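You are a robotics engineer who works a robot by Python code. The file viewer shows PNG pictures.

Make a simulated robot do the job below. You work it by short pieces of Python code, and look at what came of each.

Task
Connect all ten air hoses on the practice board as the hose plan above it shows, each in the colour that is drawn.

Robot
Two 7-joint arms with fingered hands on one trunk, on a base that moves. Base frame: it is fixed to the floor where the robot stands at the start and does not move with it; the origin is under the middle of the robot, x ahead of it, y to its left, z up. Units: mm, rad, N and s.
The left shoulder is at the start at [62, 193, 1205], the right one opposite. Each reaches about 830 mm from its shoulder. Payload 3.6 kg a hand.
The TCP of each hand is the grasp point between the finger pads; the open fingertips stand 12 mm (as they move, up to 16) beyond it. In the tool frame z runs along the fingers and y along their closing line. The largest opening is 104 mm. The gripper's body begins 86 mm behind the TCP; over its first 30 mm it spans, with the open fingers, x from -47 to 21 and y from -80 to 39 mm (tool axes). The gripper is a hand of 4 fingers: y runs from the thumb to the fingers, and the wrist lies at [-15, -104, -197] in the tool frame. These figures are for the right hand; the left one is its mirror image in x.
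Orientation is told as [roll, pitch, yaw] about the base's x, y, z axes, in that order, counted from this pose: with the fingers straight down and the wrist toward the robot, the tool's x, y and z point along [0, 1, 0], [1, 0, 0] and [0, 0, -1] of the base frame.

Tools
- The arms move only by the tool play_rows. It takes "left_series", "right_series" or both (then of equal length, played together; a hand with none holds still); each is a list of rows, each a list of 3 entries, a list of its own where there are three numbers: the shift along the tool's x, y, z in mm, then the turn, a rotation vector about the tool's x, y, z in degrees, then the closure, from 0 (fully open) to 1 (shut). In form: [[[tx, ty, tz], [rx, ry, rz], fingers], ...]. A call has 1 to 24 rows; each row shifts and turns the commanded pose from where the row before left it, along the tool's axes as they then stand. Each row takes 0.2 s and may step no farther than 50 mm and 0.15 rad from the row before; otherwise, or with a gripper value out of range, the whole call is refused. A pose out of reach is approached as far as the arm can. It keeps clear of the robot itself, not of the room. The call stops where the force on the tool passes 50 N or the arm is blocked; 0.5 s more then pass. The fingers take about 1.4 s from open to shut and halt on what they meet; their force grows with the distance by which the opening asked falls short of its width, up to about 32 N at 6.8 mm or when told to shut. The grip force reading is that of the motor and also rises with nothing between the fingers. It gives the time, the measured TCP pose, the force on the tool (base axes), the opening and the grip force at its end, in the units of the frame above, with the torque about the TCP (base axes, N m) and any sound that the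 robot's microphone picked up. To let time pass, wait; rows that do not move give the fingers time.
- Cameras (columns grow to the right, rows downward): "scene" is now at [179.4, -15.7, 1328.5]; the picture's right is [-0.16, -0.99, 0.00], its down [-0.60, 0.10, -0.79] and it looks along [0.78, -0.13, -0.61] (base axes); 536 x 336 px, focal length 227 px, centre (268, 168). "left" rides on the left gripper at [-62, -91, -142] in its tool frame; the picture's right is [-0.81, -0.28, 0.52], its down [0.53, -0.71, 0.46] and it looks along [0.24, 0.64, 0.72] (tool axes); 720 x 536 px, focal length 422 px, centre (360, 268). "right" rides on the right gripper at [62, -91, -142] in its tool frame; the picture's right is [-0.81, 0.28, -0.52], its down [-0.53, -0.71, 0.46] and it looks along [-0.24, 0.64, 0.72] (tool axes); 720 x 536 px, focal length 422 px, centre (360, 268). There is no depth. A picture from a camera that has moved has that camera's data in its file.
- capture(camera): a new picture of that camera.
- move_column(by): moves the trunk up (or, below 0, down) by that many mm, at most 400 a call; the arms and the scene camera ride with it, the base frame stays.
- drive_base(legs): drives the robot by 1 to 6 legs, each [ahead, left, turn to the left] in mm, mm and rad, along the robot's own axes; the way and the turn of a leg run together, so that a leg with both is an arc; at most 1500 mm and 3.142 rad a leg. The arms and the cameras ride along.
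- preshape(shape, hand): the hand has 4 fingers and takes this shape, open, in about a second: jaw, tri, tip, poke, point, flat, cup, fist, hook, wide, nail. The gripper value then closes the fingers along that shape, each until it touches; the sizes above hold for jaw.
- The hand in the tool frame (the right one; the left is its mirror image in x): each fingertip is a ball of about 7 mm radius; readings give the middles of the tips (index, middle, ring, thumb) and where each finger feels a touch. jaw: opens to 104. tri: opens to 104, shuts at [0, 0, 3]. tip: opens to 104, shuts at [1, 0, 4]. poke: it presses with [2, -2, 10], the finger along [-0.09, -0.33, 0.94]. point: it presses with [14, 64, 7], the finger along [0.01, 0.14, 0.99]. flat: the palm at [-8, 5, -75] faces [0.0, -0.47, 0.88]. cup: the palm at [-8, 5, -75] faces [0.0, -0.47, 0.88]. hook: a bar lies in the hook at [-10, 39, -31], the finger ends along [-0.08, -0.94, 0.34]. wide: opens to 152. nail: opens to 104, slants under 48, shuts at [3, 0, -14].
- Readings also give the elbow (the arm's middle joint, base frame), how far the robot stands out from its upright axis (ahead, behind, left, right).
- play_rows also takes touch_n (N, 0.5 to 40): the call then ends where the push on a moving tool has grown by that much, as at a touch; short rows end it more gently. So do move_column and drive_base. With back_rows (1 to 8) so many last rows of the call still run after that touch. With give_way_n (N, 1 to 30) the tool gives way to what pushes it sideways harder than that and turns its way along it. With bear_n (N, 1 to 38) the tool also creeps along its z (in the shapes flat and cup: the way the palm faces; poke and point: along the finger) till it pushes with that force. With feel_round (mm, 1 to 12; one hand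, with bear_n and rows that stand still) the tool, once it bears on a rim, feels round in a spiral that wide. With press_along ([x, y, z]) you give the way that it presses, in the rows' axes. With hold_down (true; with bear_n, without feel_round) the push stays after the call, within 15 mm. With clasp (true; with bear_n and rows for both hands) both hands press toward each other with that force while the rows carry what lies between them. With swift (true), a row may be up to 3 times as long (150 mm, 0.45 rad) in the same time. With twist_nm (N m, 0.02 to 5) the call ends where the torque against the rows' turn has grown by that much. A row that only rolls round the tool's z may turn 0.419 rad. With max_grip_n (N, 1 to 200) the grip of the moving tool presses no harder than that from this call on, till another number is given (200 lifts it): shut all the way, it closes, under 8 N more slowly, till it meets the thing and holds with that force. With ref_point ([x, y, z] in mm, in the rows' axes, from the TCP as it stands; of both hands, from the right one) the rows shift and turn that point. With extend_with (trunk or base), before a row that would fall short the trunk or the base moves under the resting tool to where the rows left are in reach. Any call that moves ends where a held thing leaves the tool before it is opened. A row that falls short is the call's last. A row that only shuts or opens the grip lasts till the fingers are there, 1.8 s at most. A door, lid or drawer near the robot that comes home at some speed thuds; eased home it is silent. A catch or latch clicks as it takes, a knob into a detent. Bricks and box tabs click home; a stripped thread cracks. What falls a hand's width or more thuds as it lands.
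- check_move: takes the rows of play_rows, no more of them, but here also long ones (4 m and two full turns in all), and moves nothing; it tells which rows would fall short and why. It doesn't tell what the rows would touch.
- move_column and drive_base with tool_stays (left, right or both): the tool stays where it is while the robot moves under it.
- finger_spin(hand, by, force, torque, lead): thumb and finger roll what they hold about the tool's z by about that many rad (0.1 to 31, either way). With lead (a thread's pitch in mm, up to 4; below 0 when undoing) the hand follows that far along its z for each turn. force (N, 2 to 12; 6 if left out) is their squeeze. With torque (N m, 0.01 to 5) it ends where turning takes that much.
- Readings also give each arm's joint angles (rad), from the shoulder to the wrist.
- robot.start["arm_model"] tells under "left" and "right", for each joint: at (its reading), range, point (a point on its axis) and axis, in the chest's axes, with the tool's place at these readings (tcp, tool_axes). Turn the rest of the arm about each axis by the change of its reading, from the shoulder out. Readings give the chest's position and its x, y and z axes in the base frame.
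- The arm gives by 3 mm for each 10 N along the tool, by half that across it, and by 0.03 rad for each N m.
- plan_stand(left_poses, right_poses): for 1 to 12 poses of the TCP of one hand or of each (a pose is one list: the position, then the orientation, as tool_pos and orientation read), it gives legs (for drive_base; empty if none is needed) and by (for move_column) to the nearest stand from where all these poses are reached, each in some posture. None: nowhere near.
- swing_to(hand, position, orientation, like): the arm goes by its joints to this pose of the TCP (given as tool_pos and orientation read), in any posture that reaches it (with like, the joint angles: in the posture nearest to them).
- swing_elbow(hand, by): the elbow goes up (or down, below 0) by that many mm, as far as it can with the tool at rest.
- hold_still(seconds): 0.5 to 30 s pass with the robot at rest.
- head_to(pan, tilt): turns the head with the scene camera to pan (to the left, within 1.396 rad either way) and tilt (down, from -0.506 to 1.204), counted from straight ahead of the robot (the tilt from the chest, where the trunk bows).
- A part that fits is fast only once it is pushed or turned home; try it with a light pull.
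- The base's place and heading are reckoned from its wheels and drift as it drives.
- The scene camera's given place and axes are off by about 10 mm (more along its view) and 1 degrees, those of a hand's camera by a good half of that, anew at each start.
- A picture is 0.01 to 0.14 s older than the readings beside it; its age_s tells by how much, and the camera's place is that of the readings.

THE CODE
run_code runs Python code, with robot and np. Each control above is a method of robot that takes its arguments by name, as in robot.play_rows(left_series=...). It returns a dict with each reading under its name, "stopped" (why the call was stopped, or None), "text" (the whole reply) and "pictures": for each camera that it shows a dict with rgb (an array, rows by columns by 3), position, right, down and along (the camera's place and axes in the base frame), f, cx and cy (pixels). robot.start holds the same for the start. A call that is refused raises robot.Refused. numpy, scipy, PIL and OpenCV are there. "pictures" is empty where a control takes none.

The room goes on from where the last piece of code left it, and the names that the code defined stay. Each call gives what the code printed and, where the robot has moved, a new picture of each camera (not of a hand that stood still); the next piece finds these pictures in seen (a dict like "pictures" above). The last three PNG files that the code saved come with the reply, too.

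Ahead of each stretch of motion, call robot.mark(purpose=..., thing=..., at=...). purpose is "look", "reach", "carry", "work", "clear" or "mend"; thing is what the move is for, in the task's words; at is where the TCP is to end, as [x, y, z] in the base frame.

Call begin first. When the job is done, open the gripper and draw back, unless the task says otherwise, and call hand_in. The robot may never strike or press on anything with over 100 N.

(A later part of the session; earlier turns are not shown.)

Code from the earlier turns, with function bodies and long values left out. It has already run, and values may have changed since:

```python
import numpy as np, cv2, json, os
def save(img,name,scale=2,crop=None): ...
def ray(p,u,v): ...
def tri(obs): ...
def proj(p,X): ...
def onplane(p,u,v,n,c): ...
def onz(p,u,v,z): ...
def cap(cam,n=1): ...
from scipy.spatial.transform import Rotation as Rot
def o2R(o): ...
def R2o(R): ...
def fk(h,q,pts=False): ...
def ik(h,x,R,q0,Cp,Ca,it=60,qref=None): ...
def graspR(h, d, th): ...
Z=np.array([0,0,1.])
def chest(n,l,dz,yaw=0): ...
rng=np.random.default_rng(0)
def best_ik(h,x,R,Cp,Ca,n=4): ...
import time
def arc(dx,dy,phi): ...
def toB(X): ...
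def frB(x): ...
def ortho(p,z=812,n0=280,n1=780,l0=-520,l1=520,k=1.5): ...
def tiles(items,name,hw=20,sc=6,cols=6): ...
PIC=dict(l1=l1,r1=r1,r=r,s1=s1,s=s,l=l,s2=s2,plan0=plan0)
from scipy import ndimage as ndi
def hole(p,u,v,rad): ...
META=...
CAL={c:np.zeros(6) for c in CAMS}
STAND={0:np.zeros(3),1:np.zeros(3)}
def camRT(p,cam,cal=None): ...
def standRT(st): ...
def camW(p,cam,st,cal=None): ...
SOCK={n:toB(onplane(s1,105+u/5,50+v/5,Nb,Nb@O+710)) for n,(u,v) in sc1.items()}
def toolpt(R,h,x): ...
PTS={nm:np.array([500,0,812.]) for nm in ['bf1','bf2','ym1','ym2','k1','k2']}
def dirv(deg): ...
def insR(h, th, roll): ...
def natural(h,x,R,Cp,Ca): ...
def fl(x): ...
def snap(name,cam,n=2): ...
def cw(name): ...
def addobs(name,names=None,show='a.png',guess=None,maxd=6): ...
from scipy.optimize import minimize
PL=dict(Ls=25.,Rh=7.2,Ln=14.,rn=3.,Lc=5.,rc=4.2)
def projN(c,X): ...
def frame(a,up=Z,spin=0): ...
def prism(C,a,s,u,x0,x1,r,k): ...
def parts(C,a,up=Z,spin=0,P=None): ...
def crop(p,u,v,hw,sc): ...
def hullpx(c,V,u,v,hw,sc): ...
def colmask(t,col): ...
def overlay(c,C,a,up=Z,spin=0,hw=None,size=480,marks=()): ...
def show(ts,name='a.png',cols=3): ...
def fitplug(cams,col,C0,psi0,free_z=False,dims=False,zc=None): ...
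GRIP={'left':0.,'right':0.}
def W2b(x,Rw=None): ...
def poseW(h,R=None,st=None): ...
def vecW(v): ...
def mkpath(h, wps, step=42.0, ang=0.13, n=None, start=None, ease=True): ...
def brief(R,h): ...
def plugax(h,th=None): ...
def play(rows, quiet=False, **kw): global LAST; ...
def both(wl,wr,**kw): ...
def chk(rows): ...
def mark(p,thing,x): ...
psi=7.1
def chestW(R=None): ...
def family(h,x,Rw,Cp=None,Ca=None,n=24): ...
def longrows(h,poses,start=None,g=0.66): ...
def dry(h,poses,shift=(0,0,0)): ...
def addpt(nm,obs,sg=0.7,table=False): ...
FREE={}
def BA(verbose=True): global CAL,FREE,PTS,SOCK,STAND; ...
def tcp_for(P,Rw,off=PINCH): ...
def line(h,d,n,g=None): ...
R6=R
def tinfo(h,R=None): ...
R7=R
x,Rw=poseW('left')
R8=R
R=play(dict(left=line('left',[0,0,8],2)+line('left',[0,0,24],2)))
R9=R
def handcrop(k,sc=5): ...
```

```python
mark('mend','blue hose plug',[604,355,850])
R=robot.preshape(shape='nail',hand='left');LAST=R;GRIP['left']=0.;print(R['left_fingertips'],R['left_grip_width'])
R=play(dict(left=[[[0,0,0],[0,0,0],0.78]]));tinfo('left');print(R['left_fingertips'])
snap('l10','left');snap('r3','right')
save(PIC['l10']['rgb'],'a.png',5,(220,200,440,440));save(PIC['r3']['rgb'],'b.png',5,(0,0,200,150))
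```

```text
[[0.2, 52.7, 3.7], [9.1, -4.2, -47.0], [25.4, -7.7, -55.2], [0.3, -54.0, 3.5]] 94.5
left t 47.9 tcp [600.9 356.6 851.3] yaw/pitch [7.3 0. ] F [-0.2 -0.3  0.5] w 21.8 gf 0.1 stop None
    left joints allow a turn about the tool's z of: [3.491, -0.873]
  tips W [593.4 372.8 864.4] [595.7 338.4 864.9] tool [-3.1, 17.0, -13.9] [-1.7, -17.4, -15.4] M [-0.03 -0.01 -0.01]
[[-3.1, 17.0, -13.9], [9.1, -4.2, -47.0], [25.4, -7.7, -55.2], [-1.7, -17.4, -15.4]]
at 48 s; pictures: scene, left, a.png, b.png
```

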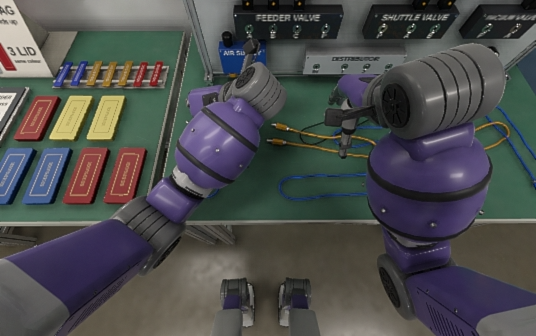

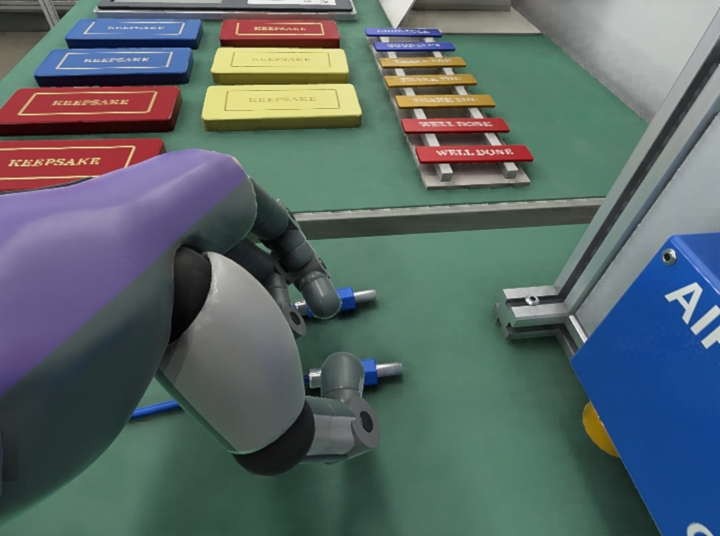

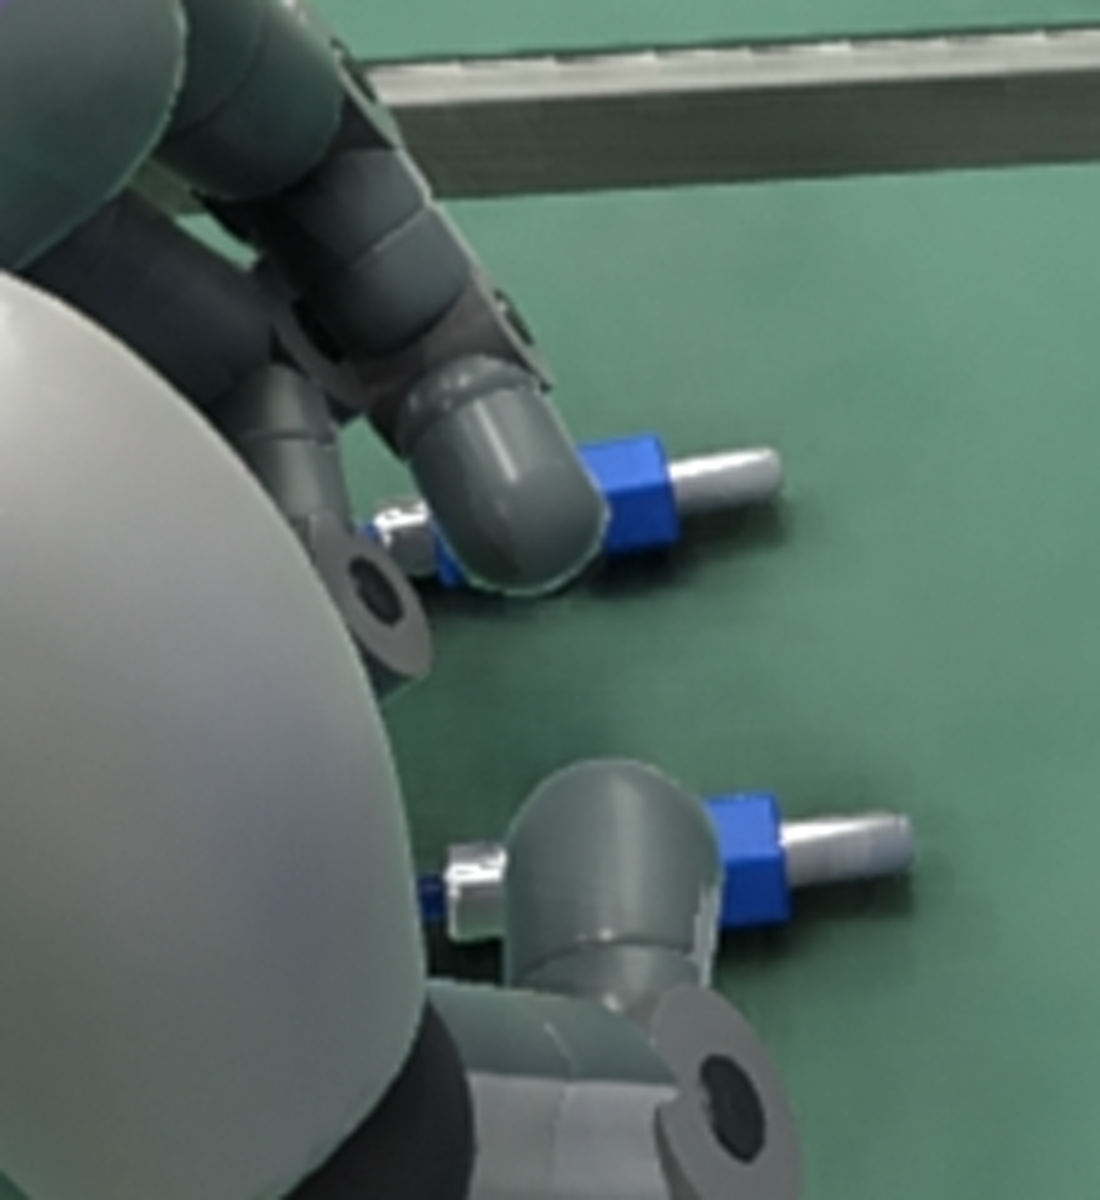

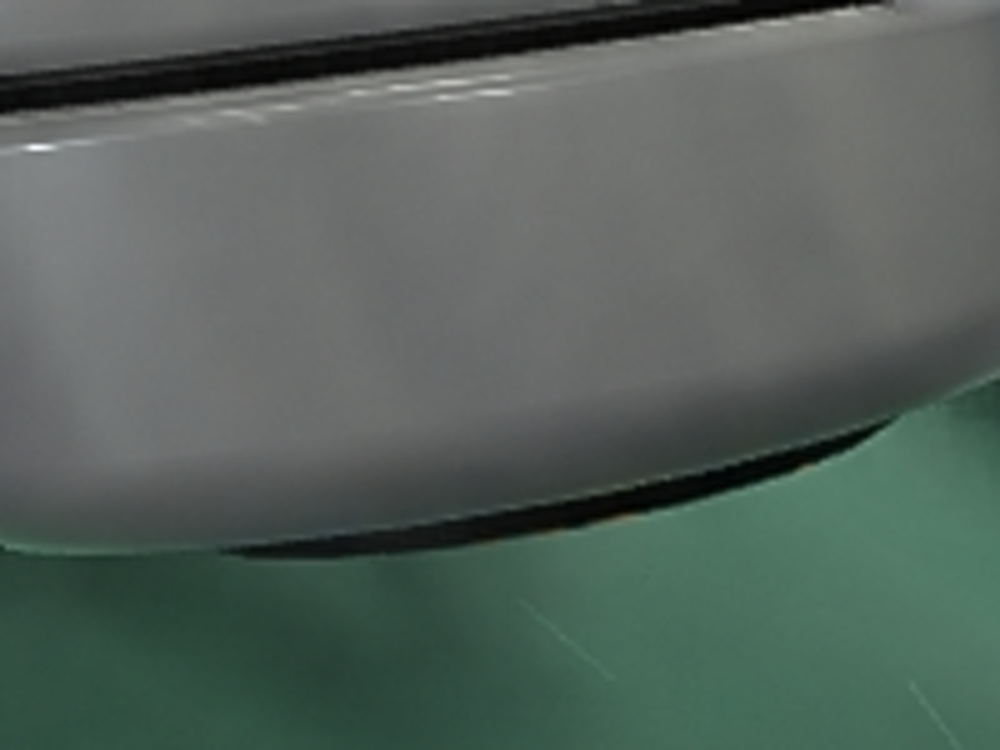

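```python
def camT(name,R):
    # calibrated hand camera in the tool frame
    h=META[name][0];Rc,t=camRT(PIC[name],h);Rt=o2R(R[h+'_orientation']);x=np.array(R[h+'_tool_pos']);Rc=Rt.T@Rc;p=PIC[name]
    return dict(rgb=p['rgb'],position=Rt.T@(t-x),right=Rc[:,0],down=Rc[:,1],along=Rc[:,2],f=p['f'],cx=p['cx'],cy=p['cy'])
c=camT('l10',LAST);print(c['position'])
for nm,(u,v) in dict(DIP=(295.6,318),PIP=(284,266),iDIP=(322.5,263),iPIP=(291,214)).items():
    for xx in ((2,4,6) if nm[0]!='i' else (-12,-10,-8)): print(nm,xx,onplane(c,u,v,[1,0,0],xx))
for f in LAST['left_fingertips']: print(proj(c,f),(proj(c,f)-[220,200])*5)
```

```text
[ -67.81  -94.42 -142.56]
DIP 2 [  2.     3.36 -30.29]
DIP 4 [  4.     6.16 -27.08]
DIP 6 [  6.     8.96 -23.86]
PIP 2 [  2.    31.02 -30.83]
PIP 4 [  4.    34.61 -27.62]
PIP 6 [  6.    38.21 -24.42]
iDIP -12 [-12.    27.49 -23.08]
iDIP -10 [-10.    31.86 -18.8 ]
iDIP -8 [ -8.    36.23 -14.52]
iPIP -12 [-12.    45.99 -39.47]
iPIP -10 [-10.    51.03 -35.77]
iPIP -8 [ -8.    56.06 -32.08]
[323.58 301.41] [517.89 507.04]
[253.05 327.18] [165.26 635.91]
[200.64 350.54] [-96.82 752.72]
[337.51 372.04] [587.53 860.21]
at 48 s; pictures: none, as the robot has not moved
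```

```python
ZT=820.8;ZP=ZT+6
c=cw('l10');tp=onz(c,402,368.4,ZP);rr_=onz(c,309.6,378.4,ZP);print(tp,rr_,np.linalg.norm(tp-rr_))
d=(tp-rr_)/np.linalg.norm(tp-rr_);psi=np.degrees(np.arctan2(d[1],d[0]));Cg=tp-d*(PL['Ln']+PL['Ls']/2);print(Cg,psi)
TH=np.radians(28)
def pinchoff(h): return np.array([2.4*(1 if h=='right' else -1),0,-14.7])
Rg=graspR('left',d,TH)
P=Cg-d*3;xg=tcp_for([P[0],P[1],ZT+8],Rg,pinchoff('left'))
rows=dict(left=mkpath('left',[(xg+[0,0,16],Rg,0.78),(xg+[0,0,3],Rg,0.78)],step=12));t=chk(rows)
if 'every row' in t:
    R=play(rows);tinfo('left')
    x,Rw=poseW('left')
    R=play(dict(left=[[[0,0,0],[0,0,0],0.78]]*4),bear_n=3,press_along=fl(Rw.T@-Z));tinfo('left')
    snap('l11','left');show([overlay(cw('l10'),Cg,d,hw=90),overlay(cw('l11'),Cg,d,hw=90)])
```

```text
[629.05 357.76 826.8 ] [584.85 357.69 826.8 ] 44.19427293709437
[604.35 357.72 826.8 ] 0.08899292981667138
check: every row is in reach
left fingertips at the last pose, as now bent (base frame): [[1042.0, 55.0, 831.0], [1009.0, 57.0, 855.0], [994.0, 67.0, 854.0], [1017.0, 30.0, 832.0]]
left t 49.1 tcp [608.2 357.8 818.1] yaw/pitch [-0.1  0.1] F [ 0.5 -0.6  0.8] w 22.9 gf 0.1 stop None
    left joints allow a turn about the tool's z of: [3.316, -1.222]
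  tips W [603.5 376.1 830.8] [601.9 337.8 832.6] tool [-1.8, 18.3, -13.4] [-1.4, -20.0, -15.7] M [ 0.04 -0.   -0.01]
left t 50.3 tcp [606.  356.6 814.8] yaw/pitch [-0.   0.2] F [-0.6 -0.1  1.5] w 23.0 gf 0.1 stop None
    left_touch: [-, [12.1, 1.8, -24.6], -, [1.8, -22.1, -7.1]]
    left joints allow a turn about the tool's z of: [3.316, -1.222]
  tips W [601.3 374.9 827.5] [601.7 336.3 829.6] tool [-1.8, 18.3, -13.4] [-3.2, -20.3, -15.1] M [ 0.04  0.01 -0.01]
at 50 s; pictures: scene, left, a.png
```

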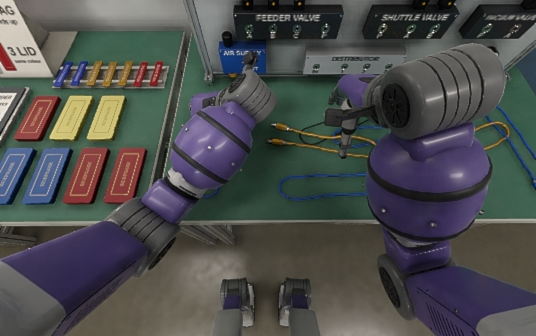

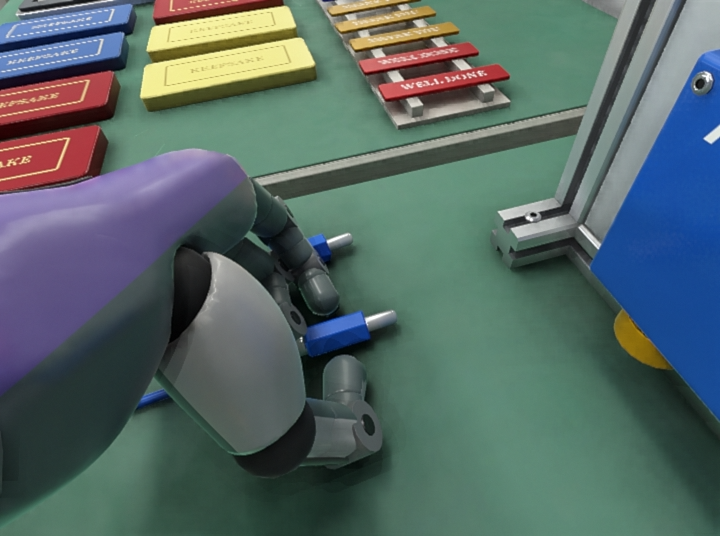

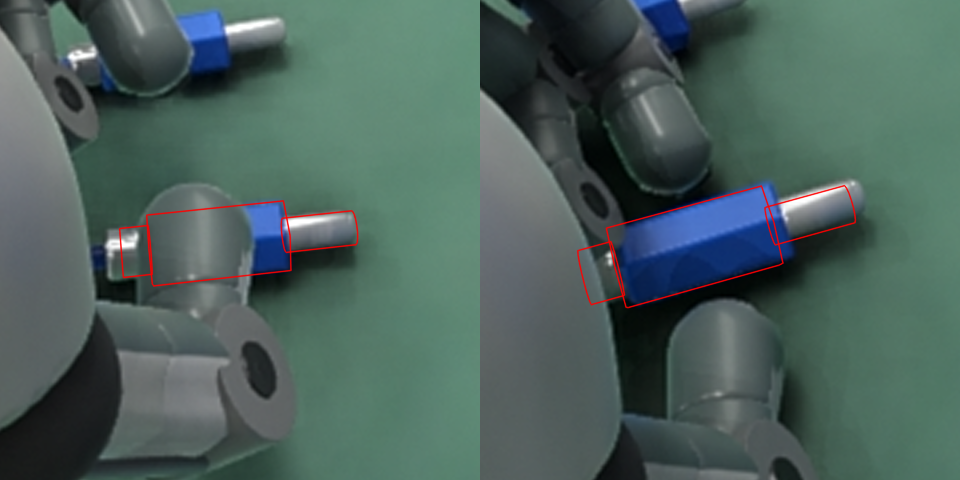

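```python
x,Rw=poseW('left')
R=play(dict(left=[[[0,0,0],[0,0,0],1.0]]*3),bear_n=3,press_along=fl(Rw.T@-Z),max_grip_n=6);tinfo('left')
snap('l12','left');R12=R
mark('carry','blue hose plug to AIR SUPPLY OUT',SOCK['OUT']-[16,0,0])
R=play(dict(left=line('left',[0,0,24],3)));tinfo('left')
snap('l13','left');R13=R
def handcrop(k,sc=4): 
    h=META[k][0];u=355 if h=='left' else 365
    return crop(PIC[k],u,335,60,sc)
show([handcrop(k) for k in ('l11','l12','l13')])
```

```text
left t 51.5 tcp [605.9 356.9 814.3] yaw/pitch [-0.   0.1] F [-0.1  0.4  0.8] w 9.5 gf 4.9 stop None
    left_touch: [[-2.2, 7.1, -10.9], [8.8, 13.6, -26.1], -, [-1.1, -8.2, -12.2]]
    left joints allow a turn about the tool's z of: [3.316, -1.222]
  tips W [602.  367.2 827.7] [601.8 343.2 829. ] tool [-2.9, 10.3, -13.6] [-3.4, -13.7, -14.9] M [-0.01 -0.01 -0.03]
left t 52.5 tcp [607.3 358.5 838.1] yaw/pitch [-0.   0.2] F [ 0.5 -0.9  0.9] w 7.8 gf 2.9 stop None
    left_touch: [[-2.1, 5.4, -12.5], -, -, [-2.3, -8.7, -11.8]]
    left joints allow a turn about the tool's z of: [3.142, -0.873]
  tips W [603.5 368.8 851.5] [602.7 345.6 852.3] tool [-2.9, 10.3, -13.6] [-2.6, -12.9, -14.7] M [-0.01 -0.03  0.01]
at 53 s; pictures: scene, left, a.png
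```

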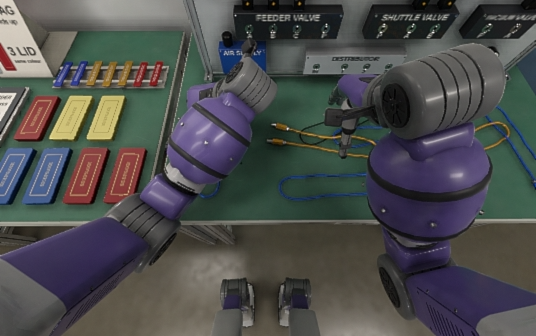

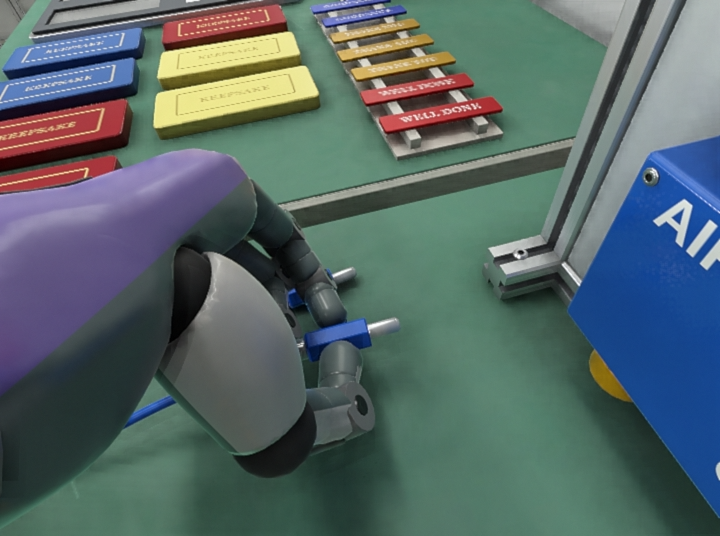

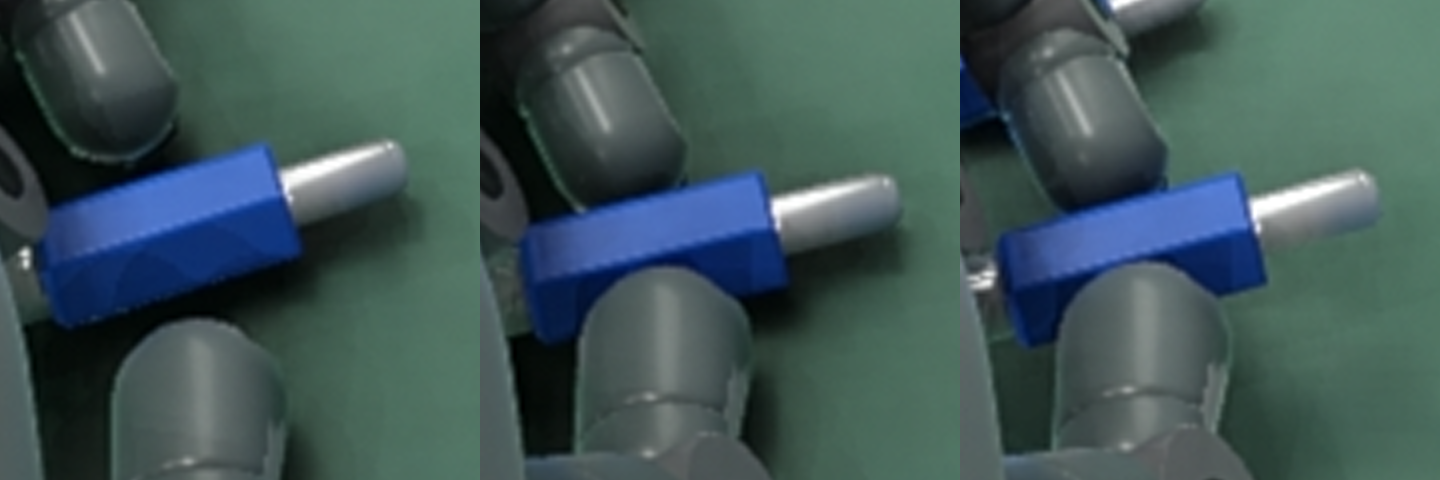

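```python
R=play(dict(left=[[[0,0,0],[0,0,0],1.0]]*3),max_grip_n=13);tinfo('left')
snap('l14','left');R14=R
show([handcrop(k) for k in ('l13','l14')])
```

```text
left t 53.2 tcp [607.2 358.4 837.9] yaw/pitch [-0.   0.2] F [0.7 0.3 1. ] w 6.3 gf 5.8 stop None
    left_touch: [[-3.6, 3.3, -9.9], -, -, [-3.4, -8.1, -11.3]]
    left joints allow a turn about the tool's z of: [3.142, -0.873]
  tips W [604.4 366.9 852.7] [602.5 345.5 852.1] tool [-4.5, 8.5, -14.4] [-2.6, -12.9, -14.7] M [ 0.01 -0.05 -0.01]
at 53 s; pictures: scene, a.png
```

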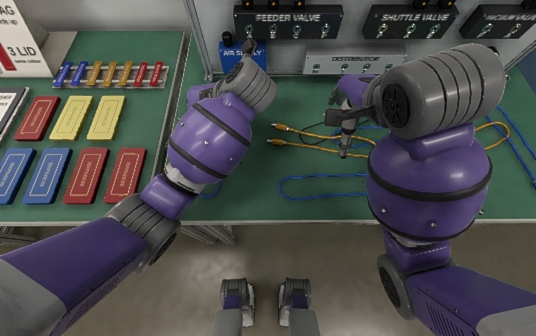

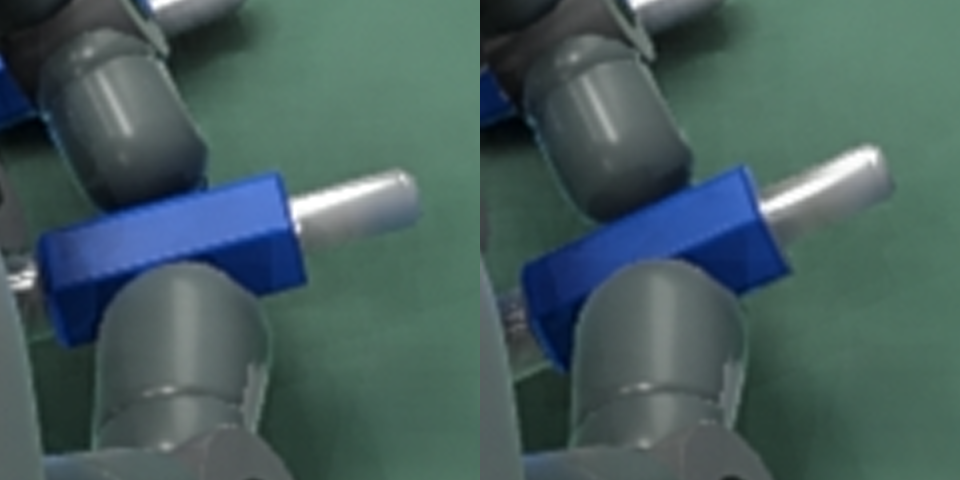

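```python
def edgepts(c,C,a,s,u,P=None):
    # visible model edges as 3D segments (A,B,weight)
    P=P or PL;h=P['Ls']/2;V=prism(C,a,s,u,-h,h,P['Rh'],6);o=c['position'];segs=[]
    an=(np.arange(6)+.5)*np.pi/3;nr=np.cos(an)[:,None]*s+np.sin(an)[:,None]*u
    vis=[(o-V[i])@nr[i]>0 for i in range(6)];vr=(o-V[0])@-a>0;vf=(o-V[6])@a>0
    for i in range(6):
        if vis[i] or vis[i-1]: segs.append((V[i],V[i+6],1. if vis[i]!=vis[i-1] else .8,10))
        if vis[i]: segs.append((V[i],V[(i+1)%6],1,3));segs.append((V[i+6],V[(i+1)%6+6],1,3))
    w=np.cross(a,o-C);w/=np.linalg.norm(w);t=np.cross(w,a)
    for sg in (1,-1):
        segs.append((C+a*(h+1.5)+sg*w*P['rn'],C+a*(h+P['Ln']-1.8)+sg*w*P['rn'],1.5,7))
    e=C+a*(h+P['Ln']);k=1 if (o-e)@a<0 else -1
    segs.append((e+w*1.5+t*2*k*0,e-w*1.5+t*2*k*0,1.5,3))
    return segs
def grads(rgb,sig=0.8):
    f=np.sqrt(rgb.astype(np.float32)+8)*10
    return [np.stack([ndi.gaussian_filter(f[...,k],sig,order=o) for k in range(3)],-1) for o in ((0,1),(1,0))]
def bil(G,q):
    return cv2.remap(G,(q[:,0]-.5).astype(np.float32)[None],(q[:,1]-.5).astype(np.float32)[None],cv2.INTER_LINEAR)[0]
def segdist(q,a,b):
    d=b-a;t=np.clip((q-a)@d/(d@d),0,1);return np.linalg.norm(q-a-t[:,None]*d,axis=1)
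def escore(c,G,segs,occ=None):
    Q=[];Nn=[];Wt=[]
    for A,Bp,w,n in segs:
        p=projN(c,np.array([A,Bp]));d=p[1]-p[0];L=np.linalg.norm(d)+1e-6;t=(np.arange(n)+.5)/n
        Q.append(p[0]+t[:,None]*d);Nn.append(np.tile([-d[1]/L,d[0]/L],(n,1)));Wt.append(np.full(n,w*min(L/n,6)))
    Q=np.vstack(Q);Nn=np.vstack(Nn);Wt=np.concatenate(Wt)
    g=np.linalg.norm(bil(G[0],Q)*Nn[:,:1]+bil(G[1],Q)*Nn[:,1:],axis=1);g=np.sqrt(g+2)-np.sqrt(2)
    if occ:
        for a,b,r in occ: m=np.clip((segdist(Q,a,b)-r)/2,0,1);g=g*m+0.6*(1-m)
    return ((g-0.6)*Wt).sum()
def drawplug(c,C,a,s,u,size=480,hw=None,marks=(),occ=None):
    uu,vv=proj(c,C+a*4);d=(C-c['position'])@c['along'];hw=hw or 25*c['f']/d;sc=size/2/hw
    t=crop(c,uu,vv,hw,sc+1e-6)[:size,:size].copy();T=lambda q:tuple(map(int,(((q-[uu-hw,vv-hw])*sc-.5)*16).round()))
    for A,Bp,w,n in edgepts(c,C,a,s,u): cv2.line(t,T(proj(c,A)),T(proj(c,Bp)),(255,0,0),1,cv2.LINE_AA,4)
    for X in marks:
        q=((proj(c,X)-[uu-hw,vv-hw])*sc).astype(int);cv2.drawMarker(t,tuple(map(int,q)),(255,255,0),0,12)
    return t
def handframe(h,th=None):
    th=TH if th is None else th;a=plugax(h,th);up=np.array([np.sin(th)*(1 if h=='right' else -1),0,-np.cos(th)]);return a,np.cross(up,a),up   # along, left, up
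def posefrom(h,x,mid):
    a0,l0,u0=handframe(h);C=mid+a0*x[0]+l0*x[1]+u0*x[2];y,p=np.radians(x[3:5])
    a=a0*np.cos(y)*np.cos(p)+l0*np.sin(y)*np.cos(p)+u0*np.sin(p)
    return (C,)+frame(a,u0,np.radians(x[5]))
def fithand(name,R,x0=None,extra=(),tries=14,verbose=True,sig=(4,.7,1.5,10,10,30),pri=(2,0,-2,0,0,0)):
    h=META[name][0];c=camT(name,R);f=np.array(R[h+'_fingertips']);mid=(f[0]+f[3])/2
    occ=[(proj(c,f[3]),proj(c,f[3]+[0,-15,-3]),18.5)]
    G1=grads(c['rgb'],2.0);G=grads(c['rgb'],0.8);sig=np.array(sig,float);pri=np.array(pri,float)
    ex=[(e,grads(e['rgb'],1.2),grads(e['rgb'],0.7)) for e in extra]
    def cost(x,lv=1):
        ps=posefrom(h,x,mid)
        return -escore(c,(G1,G)[lv],edgepts(c,*ps),occ)*(1.5,1)[lv]-sum(2*escore(e[0],e[1+lv],edgepts(e[0],*ps)) for e in ex)+4*(((x-pri)/sig)**2).sum()
    scl=np.array([1,.6,1,4,4,8.]);res=[]
    base=pri if x0 is None else np.array(x0,float)
    cand=sorted([(cost(x,0),i,x) for i,x in enumerate(base+rng.normal(size=(500,6))*[2.5,.5,1.5,6,8,15])])
    for _,_,x in cand[:tries//2]:
        for lv,st in ((0,1),(1,.5)):
            x=minimize(cost,x,args=(lv,),method='Nelder-Mead',options=dict(initial_simplex=np.vstack([x,x+st*np.diag(scl)]),xatol=.05,fatol=.1,maxfev=300)).x
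        res.append((cost(x),x))
    res.sort(key=lambda r:r[0]);x=res[0][1];ps=posefrom(h,x,mid)
    if verbose:
        for cc,xx in res[:3]:print('  ',name,round(cc,1),'along,left,up,yaw,pitch,spin',xx.round(1))
    return dict(x=x,C=ps[0],a=ps[1],ps=ps,tip=ps[0]+ps[1]*(PL['Ls']/2+PL['Ln']),img=drawplug(c,*ps,marks=[f[0],f[3]]),mid=mid)
PL.update(Ls=24.5,Rh=6.9,Ln=13.)
t=time.time();F={k:fithand(k,Rr) for k,Rr in (('l12',R12),('l13',R13),('l14',R14))};print(time.time()-t)
show([F[k]['img'] for k in F])
```

```text
l12 -823.0 along,left,up,yaw,pitch,spin [ 4.2  0.3 -1.7 -4.1  2.4  4.3]
   l12 -822.6 along,left,up,yaw,pitch,spin [ 4.4  0.5 -1.9 -4.8  3.3  4.4]
   l12 -820.8 along,left,up,yaw,pitch,spin [ 4.2 -0.  -1.3 -4.5  2.9  4.4]
   l13 -700.6 along,left,up,yaw,pitch,spin [ 2.   0.2 -3.6 -3.3  2.8  4.2]
   l13 -697.6 along,left,up,yaw,pitch,spin [ 2.   0.  -3.3 -4.2  4.6  4.2]
   l13 -697.1 along,left,up,yaw,pitch,spin [ 1.8 -0.3 -2.7 -3.4  3.1  4.2]
   l14 -531.4 along,left,up,yaw,pitch,spin [ 1.2 -0.1 -4.3  2.  11.4  4. ]
   l14 -529.6 along,left,up,yaw,pitch,spin [ 1.3 -0.3 -4.   1.2 12.5  4.1]
   l14 -527.4 along,left,up,yaw,pitch,spin [ 1.1 -0.5 -3.7  2.7 10.6  3.8]
23.97646403312683
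at 53 s; pictures: a.png
```

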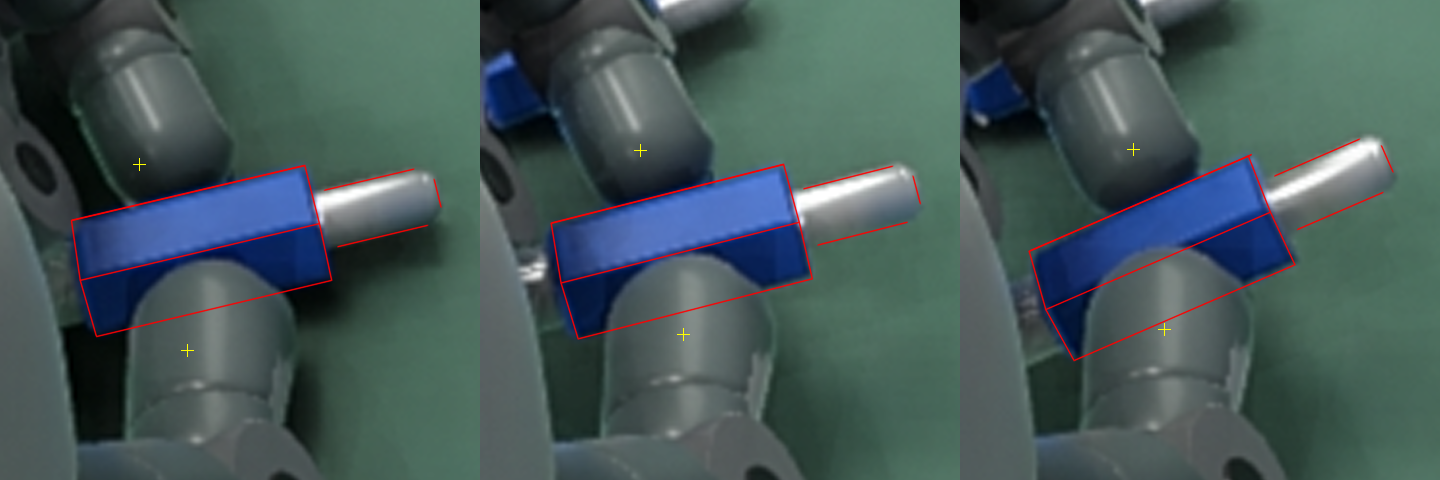

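```python
MOUNT={}
for h,k,Rr in (('left','l14',R14),('right','r',robot.start)):
    Rc,t=camRT(PIC[k],None,np.zeros(6));Rt=o2R(Rr[h+'_orientation']);MOUNT[h]=(Rt.T@Rc,Rt.T@(t-np.array(Rr[h+'_tool_pos'])));print(MOUNT[h])
# mean over several still pictures
def mount_from(lst):
    Rs=[];ts=[]
    for k,Rr in lst:
        h=META[k][0];Rc,t=camRT(PIC[k],None,np.zeros(6));Rt=o2R(Rr[h+'_orientation']);Rs.append(Rt.T@Rc);ts.append(Rt.T@(t-np.array(Rr[h+'_tool_pos'])))
    print(np.array(ts));return Rot.from_matrix(np.array(Rs)).mean().as_matrix(),np.mean(ts,0)
MOUNT['left']=mount_from([('l',robot.start),('l9',R9),('l13',R13),('l14',R14)])
def camT(name,R=None):
    h=META[name][0];Rm,tm=MOUNT[h];p=PIC[name];Rc=Rm@Rot.from_rotvec(CAL[h][:3]).as_matrix()
    return dict(rgb=p['rgb'],position=tm+Rm@CAL[h][3:],right=Rc[:,0],down=Rc[:,1],along=Rc[:,2],f=p['f'],cx=p['cx'],cy=p['cy'])
def toolW(name):
    # tool pose in the bench frame at the time of a hand picture
    h,st=META[name];Rc,t=camRT(PIC[name],None,np.zeros(6));Rt=Rc@MOUNT[h][0].T;x=t-Rt@MOUNT[h][1];Rm,tm=standRT(STAND[st]);return Rm@x+tm,Rm@Rt
print(toolW('l12')[0],poseW('left',R12)[0])
mark('mend','blue hose plug',[604,358,815])
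x,Rw=poseW('left')
R=play(dict(left=line('left',[0,0,-19],3)+line('left',[0,0,-1],1,0.8)+[[[0,0,0],[0,0,0],0.78]]));tinfo('left')
snap('l15','left');show([handcrop('l15')])
```

```text
(array([[-0.81,  0.53,  0.24],
       [-0.28, -0.71,  0.64],
       [ 0.52,  0.45,  0.73]]), array([ -61.94,  -90.04, -141.87]))
(array([[-0.81, -0.53, -0.24],
       [ 0.27, -0.71,  0.64],
       [-0.52,  0.46,  0.73]]), array([  60.01,  -93.9 , -141.11]))
[[ -60.33  -89.28 -141.  ]
 [ -62.67  -90.51 -142.01]
 [ -61.87  -89.97 -141.9 ]
 [ -61.94  -90.04 -141.87]]
[608.61 357.32 814.95] [605.86 356.88 814.3 ]
left t 54.9 tcp [605.5 357.7 817.7] yaw/pitch [-0.   0.1] F [ 0.3  0.4 -0.2] w 22.3 gf 0.0 stop None
    left joints allow a turn about the tool's z of: [3.316, -1.222]
  tips W [601.4 377.2 830.7] [601.1 339.  832.2] tool [-2.4, 19.5, -13.4] [-2.9, -18.7, -14.9] M [-0.   -0.03 -0.02]
at 55 s; pictures: scene, left, a.png
```

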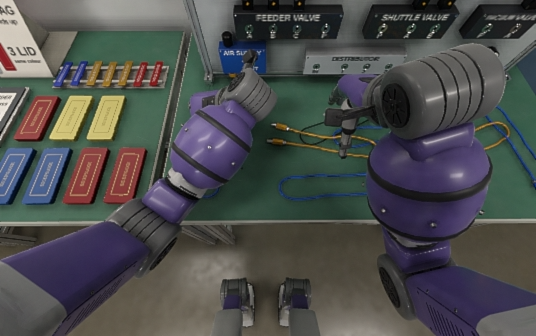

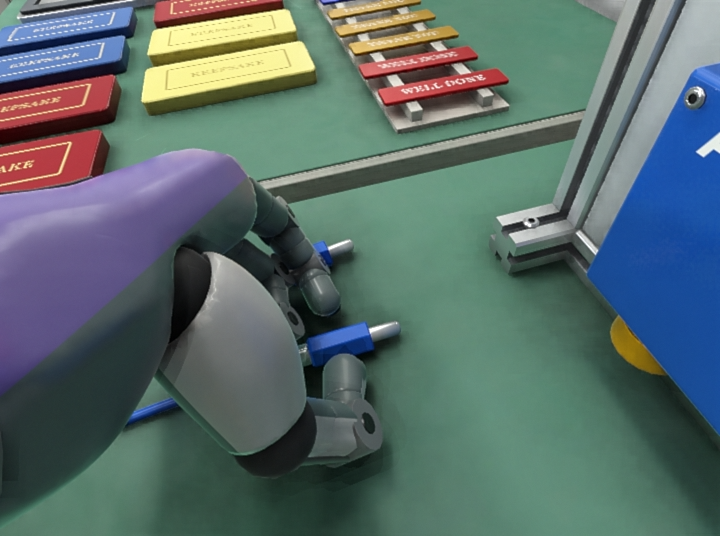

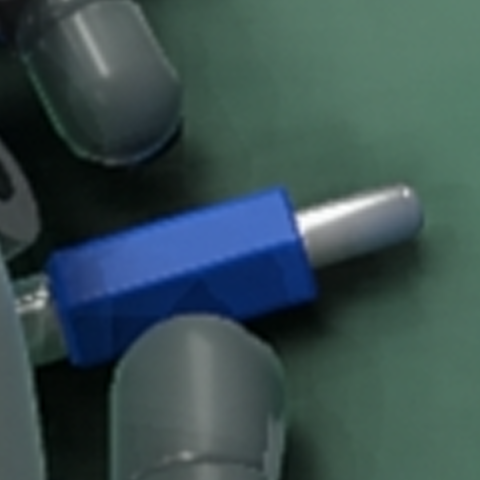

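```python
R15=LAST
MOUNT['left']=(MOUNT['left'][0],np.array([-62.,-91,-142]));Mx=np.diag([-1.,1,1])
MOUNT['right']=(Mx@MOUNT['left'][0]@Mx*np.array([1,1,1]),np.array([62.,-91,-142]));print(MOUNT['right'][0])
RD=dict(l6=R6,l7=R7,l8=R8,l9=R9,l12=R12,l13=R13,l14=R14,l15=R15)
tl=[]
for k in ['l3','l4','l5','l6','l7','l8','l9','l10','l11','l12','l13','l14','l15']:
    c=cw(k);o=[]
    for n,rad in (('screw',2.5),('bolt',1.6)):
        u,v=proj(c,FREE[n]);uu,vv=hole(PIC[k],u,v,rad*1.3);o+= [uu-u,vv-v]
        if n=='screw':tl.append((k,PIC[k],uu,vv))
    s_=''
    if k in RD:
        x,Rw=poseW('left',RD[k]);cT=camT(k);c2=dict(cT,position=x+Rw@cT['position'],right=Rw@cT['right'],down=Rw@cT['down'],along=Rw@cT['along'])
        s_=np.r_[proj(c,FREE['screw'])+o[:2]-proj(c2,FREE['screw']),proj(c,FREE['bolt'])+o[2:]-proj(c2,FREE['bolt'])].round(1),x.round(1)
    print(k,'camera pose resid',np.round(o,1),toolW(k)[0].round(1),'| reading resid',s_)
tiles(tl,'a.png',hw=15,sc=6,cols=7)
```

```text
[[-0.81 -0.53 -0.24]
 [ 0.28 -0.71  0.64]
 [-0.52  0.45  0.73]]
l3 camera pose resid [ 0.4  0.1  0.8 -0.3] [613.  359.1 868. ] | reading resid 
l4 camera pose resid [-2.6  2.4  0.4  0.4] [605.  360.1 835.5] | reading resid 
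l5 camera pose resid [0.8 3.8 0.4 2.2] [603.4 357.2 833.7] | reading resid 
l6 camera pose resid [ 3.5 -0.9 -2.4  2.4] [602.  358.7 832.2] | reading resid (array([12.5,  3.2, -0.2,  5.3]), array([601.2, 355.8, 833.4]))
l7 camera pose resid [0.3 5.  1.6 1.9] [603.  357.4 832.3] | reading resid (array([1.4, 8.3, 0.3, 5.1]), array([601.1, 355.1, 833. ]))
l8 camera pose resid [-3.1  2.5  2.3  2.7] [603.5 356.7 831.2] | reading resid (array([-7.4,  3.1, -1.1,  3.6]), array([601.2, 355.9, 831.8]))
l9 camera pose resid [-0.6  3.7 -0.3  1.7] [601.2 357.4 851.8] | reading resid (array([-1. ,  6.4, -0.4,  3.4]), array([600.9, 356.7, 851.3]))
l10 camera pose resid [-0.4  3.7 -0.2  1.8] [601.3 357.3 851.7] | reading resid 
l11 camera pose resid [ 2.  -3.3  3.4  1.4] [608.5 358.  815.1] | reading resid 
l12 camera pose resid [ 1.  -1.   3.2  1.8] [608.5 358.4 814.5] | reading resid (array([-4.8,  5.9, -0.6,  6.1]), array([605.9, 356.9, 814.3]))
l13 camera pose resid [-3.5  4.4 -0.4  1.7] [607.3 359.5 837.9] | reading resid (array([-0.1,  6.2,  0.8,  2.9]), array([607.3, 358.5, 838.1]))
l14 camera pose resid [-3.4  4.5 -0.4  1.8] [607.2 359.3 837.7] | reading resid (array([-0.3,  6.1,  0.7,  2.9]), array([607.2, 358.4, 837.9]))
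l15 camera pose resid [1.  5.4 1.2 2.1] [607.3 358.8 817.9] | reading resid (array([-2.7, 10.5, -1.1,  5.5]), array([605.5, 357.7, 817.7]))
at 55 s; pictures: a.png
```

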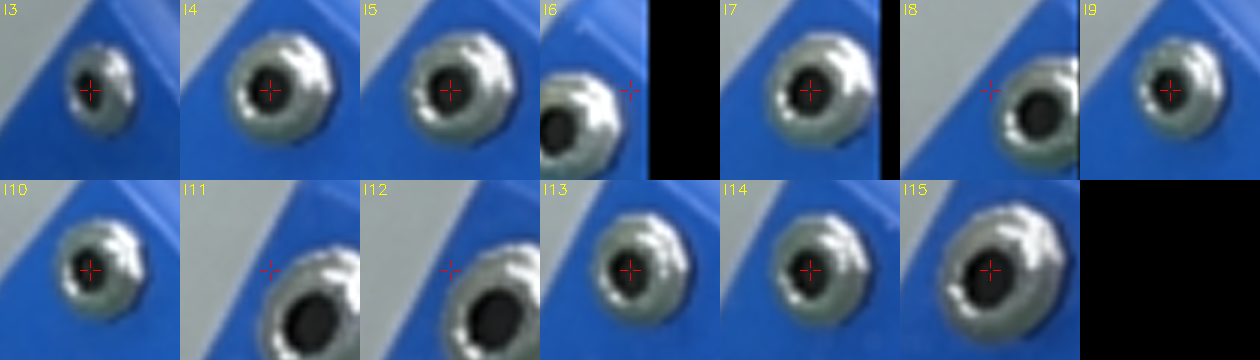

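```python
def thumbocc(name,R):
    c=camT(name);f=np.array(R[META[name][0]+'_fingertips']);return [(proj(c,f[3]),proj(c,f[3]+[0,-15,-3]),18.5),(proj(c,f[0]),proj(c,f[0]+[0,15,-6]),16.)]
def fittable(name,C0,psi0,occ=None,spread=(3,3,8),z=None,verbose=True):
    c=cw(name);G1=grads(c['rgb'],max(1.0,2.0*180/np.linalg.norm(C0-c['position'])));G=grads(c['rgb'],0.7);z=ZP if z is None else z
    def ps(x): return (np.array([C0[0]+x[0],C0[1]+x[1],z]),)+frame(dirv(psi0+x[2]),Z,np.radians(x[3]))
    def cost(x,lv=1): return -escore(c,(G1,G)[lv],edgepts(c,*ps(x)),occ)+0.03*x[3]**2+0.02*(x[:3]**2).sum()
    cand=sorted([(cost(x,0),i,x) for i,x in enumerate(rng.normal(size=(500,4))*[*spread,5])]);res=[]
    for _,_,x in cand[:5]:
        for lv,st in ((0,1),(1,.5)):
            x=minimize(cost,x,args=(lv,),method='Nelder-Mead',options=dict(initial_simplex=np.vstack([x,x+st*np.diag([1,1,4,8.])]),xatol=.05,fatol=.1,maxfev=200)).x
        res.append((cost(x),x))
    res.sort(key=lambda r:r[0]);x=res[0][1];p=ps(x)
    if verbose:print(name,'plug',p[0].round(1),'psi',round(psi0+x[2],1),'spin',round(x[3]),'score',[round(r[0]) for r in res])
    return dict(C=p[0],a=p[1],psi=psi0+x[2],img=drawplug(c,*p,hw=32*c['f']/((p[0]-c['position'])@c['along'])))
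TH=np.radians(30);BACK=6.5
def graspTCP(h,C,a,dz=0,th=None):
    Rg=graspR(h,a,TH if th is None else th);P=C-a*BACK;return tcp_for([P[0],P[1],ZT+8+dz],Rg,pinchoff(h)),Rg
ft=fittable('l15',onz(cw('l15'),341,344,ZP),0,thumbocc('l15',R15));show([ft['img']])
xg,Rg=graspTCP('left',ft['C'],ft['a'],2.5);print(xg,toolW('l15')[0])
```

```text
l15 plug [605.  355.5 826.8] psi 0.4 spin 4 score [-874, -874, -873, -873, -871]
[603.74 355.49 817.37] [607.31 358.84 817.94]
at 55 s; pictures: a.png
```

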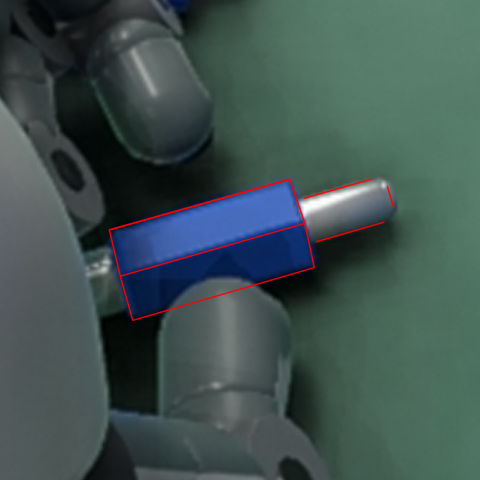

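```python
def pinchoff(h): return np.array([2.6*(1 if h=='right' else -1),-1.,-14.4])
RD={}
def snapR(name,h,n=2): snap(name,h,n);RD[name]=LAST;return PIC[name]
def closeon(h,n0=4,g0=0.78,bear=3,mg=6):
    x,Rw=poseW(h)
    R=play({h:[[[0,0,0],[0,0,0],g0]]*n0+[[[0,0,0],[0,0,0],1.0]]*2},bear_n=bear,press_along=fl(Rw.T@-Z),max_grip_n=mg);tinfo(h);return R
xg,Rg=graspTCP('left',ft['C'],ft['a'],1.5)
R=play(dict(left=mkpath('left',[(xg,Rg,0.78)],start=toolW('l15'))))
R=closeon('left');snapR('l16','left')
mark('carry','blue hose plug to AIR SUPPLY OUT',SOCK['OUT']-[16,0,0])
R=play(dict(left=line('left',[0,0,24],3)));tinfo('left');snapR('l17','left')
F={k:fithand(k,RD[k],pri=(6,0,-2,0,0,0),tries=8) for k in ('l16','l17')};show([F[k]['img'] for k in F])
```

```text
left t 55.6 tcp [603.1 355.8 816.1] yaw/pitch [ 0.4 -0.2] F [-0.4 -0.3  0.6] w 22.3 gf 0.0 stop None
    left joints allow a turn about the tool's z of: [3.316, -1.222]
left t 57.3 tcp [602.3 355.3 814.2] yaw/pitch [ 0.5 -0.3] F [ 0.2 -0.2  2.5] w 9.2 gf 4.9 stop None
    left_touch: [[-1.2, 7.7, -10.4], -, -, [-0.8, -11.2, -10.8]]
    left joints allow a turn about the tool's z of: [3.316, -1.396]
  tips W [598.9 366.2 827. ] [597.4 341.1 828.3] tool [-3.5, 10.9, -12.8] [-2.6, -14.2, -14.7] M [-0.02  0.04  0.02]
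left t 58.3 tcp [603.6 355.7 838. ] yaw/pitch [ 0.5 -0.3] F [ 0.2 -0.1 -0.4] w 7.1 gf 3.2 stop None
    left_touch: [[-2.6, 3.6, -10.2], -, -, [-2.9, -8.6, -10.0]]
    left joints allow a turn about the tool's z of: [3.316, -0.873]
  tips W [600.4 364.7 852.3] [598.8 343.3 852.8] tool [-4.4, 9.0, -14.0] [-3.1, -12.3, -15.3] M [0.01 0.04 0.01]
   l16 -835.5 along,left,up,yaw,pitch,spin [ 6.9  0.1 -3.2 -0.2  0.2  4.3]
   l16 -834.3 along,left,up,yaw,pitch,spin [ 6.8  0.1 -3.2  1.  -1.4  4.3]
   l16 -831.6 along,left,up,yaw,pitch,spin [ 6.7 -0.4 -2.4  0.4 -0.7  4.3]
   l17 -598.5 along,left,up,yaw,pitch,spin [ 6.6 -0.1 -5.6  0.6  7.7  3.8]
   l17 -596.3 along,left,up,yaw,pitch,spin [ 6.5 -0.3 -5.3  1.2  7.   3.7]
   l17 -589.3 along,left,up,yaw,pitch,spin [ 6.8 -0.6 -4.8 -1.9 11.6  4.2]
at 58 s; pictures: scene, left, a.png
```

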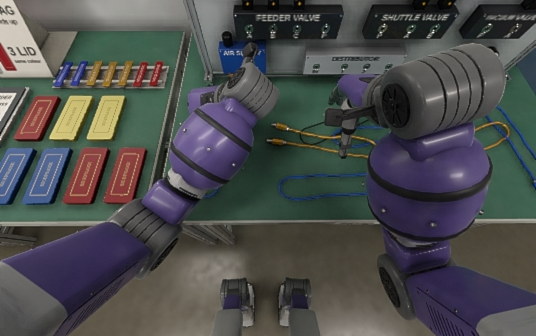

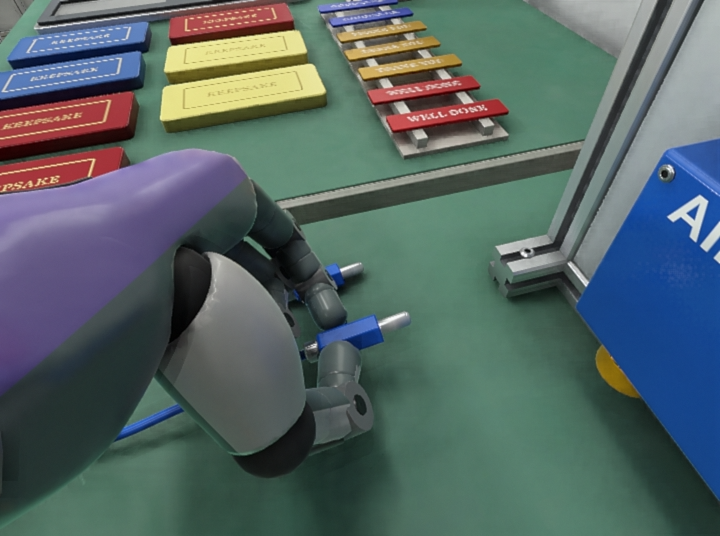

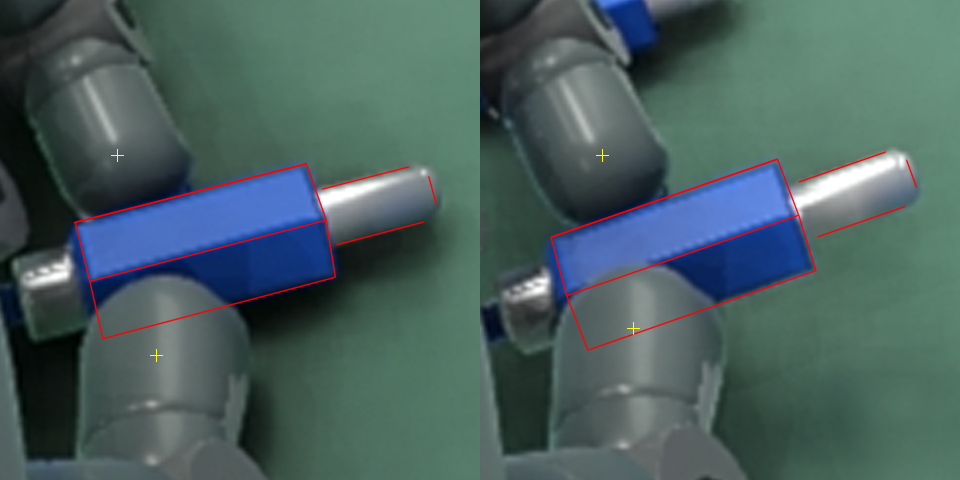

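```python
def obspose(h,camp,tgt,px=(200,230),tilt=0):
    Rm,tm=MOUNT[h];u=px[0] if h=='right' else 720-px[0]
    d=Rm@np.array([(u-360)/422,(px[1]-268)/422,1]);d/=np.linalg.norm(d)
    w=np.array(tgt,float)-camp;w/=np.linalg.norm(w)
    def fr(d,x):
        x=x-d*(x@d);x/=np.linalg.norm(x);return np.array([d,x,np.cross(d,x)]).T
    sg=1 if h=='right' else -1
    lf=np.cross(Z,w);lf/=np.linalg.norm(lf);xw=lf*np.cos(np.radians(tilt))+sg*Z*np.sin(np.radians(tilt))
    Rw=fr(w,xw)@fr(d,np.array([1.,0,0])).T
    return np.array(camp,float)-Rw@tm,Rw
def insPose(h,fh,S,gap,roll,pitch=0.,yaw=0.):
    # tool pose that puts the nozzle tip `gap` before the socket, axis along the socket's
    a=fh['a'];sg=1 if h=='right' else -1
    yv=np.array([0,1.,0]);yv=yv-a*(yv@a);yv/=np.linalg.norm(yv);Ft=np.array([a,yv,np.cross(a,yv)]).T
    A=np.array([1.,0,0]);Yw=np.array([0,-sg,0.]);Fw=np.array([A,Yw,np.cross(A,Yw)]).T
    Rw=Rot.from_rotvec([0,0,np.radians(yaw)]).as_matrix()@Rot.from_rotvec([0,-np.radians(pitch),0]).as_matrix()@Rot.from_rotvec([sg*np.radians(roll),0,0]).as_matrix()@Fw@Ft.T
    return np.array(S,float)-[gap,0,0]-Rw@fh['tip'],Rw
fh=F['l17']
xo,Ro=obspose('right',np.array([430,-30,1020.]),[680,200,930],tilt=15);print(xo,R2o(Ro),xo+Ro@[-15,-104,-197])
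x1,R1=insPose('left',fh,SOCK['OUT'],25,15);print(x1,'cam',x1+R1@MOUNT['left'][1],'wrist',x1+R1@[15,-104,-197])
x0,Rs=poseW('left')
rows=both([(x0+[0,-15,45],Rs,1.),(x1,R1,1.)],[(xo,Ro,0.78)],step=30);print(len(rows['left']));chk(rows)
x2,R2=insPose('left',fh,SOCK['OUT'],-13,15);print(dry('left',[(x1,R1),(x2,R2)]))
```

```text
[591.01  15.72 954.62] [ 0.27 -0.66  0.4 ] [ 437.42 -123.64 1037.32]
[633.27 259.88 885.14] cam [ 635.8   212.04 1058.33] wrist [ 543.55  205.93 1082.35]
8
check: every row is in reach
left fingertips at the last pose, as now bent (base frame): [[992.0, -40.0, 896.0], [969.0, -24.0, 930.0], [956.0, -12.0, 932.0], [977.0, -54.0, 902.0]]
right fingertips at the last pose, as now bent (base frame): [[835.0, -208.0, 988.0], [833.0, -225.0, 984.0], [827.0, -242.0, 984.0], [746.0, -183.0, 916.0]]
every row is in reach
at 58 s; pictures: scene
```

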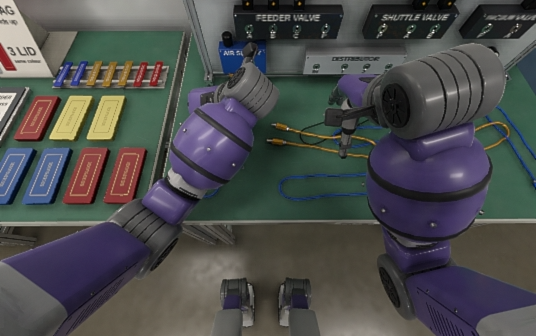

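```python
mark('carry','blue hose plug to AIR SUPPLY OUT',x1)
R=robot.preshape(shape='nail',hand='right');LAST=R
R=play(rows);tinfo('left')
snapR('l18','left');snapR('r4','right')
print(RD['l18']['left_joint angles'],RD['l18']['right_joint angles'])
```

```text
left t 61.5 tcp [631.9 259.8 884.8] yaw/pitch [-2.8 -6.9] F [-0.3 -0.3 -0.7] w 7.1 gf 3.4 stop None
    left_touch: [[-2.4, 4.0, -10.0], -, -, [-2.7, -7.9, -9.6]]
    left joints allow a turn about the tool's z of: [6.283, -0.175]
    right joints allow a turn about the tool's z of: [2.094, -2.967]
right t 61.5 tcp [592.5  16.9 954.2] yaw/pitch [104.5 -11.4] F [ 0.   0.3 -0.5] w 26.3 gf 12.7 stop None
    left joints allow a turn about the tool's z of: [6.283, -0.175]
    right joints allow a turn about the tool's z of: [2.094, -2.967]
  tips W [630.7 272.3 896.6] [628.7 252.  902.8] tool [-4.4, 9.0, -14.0] [-3.1, -12.3, -15.3] M [ 0.03 -0.02 -0.02]
[1.005, -0.162, -0.539, 1.532, -0.393, -2.004, 2.11] [0.478, 0.375, 0.278, 1.962, 1.274, -1.045, -0.543]
at 62 s; pictures: scene, right, left
```

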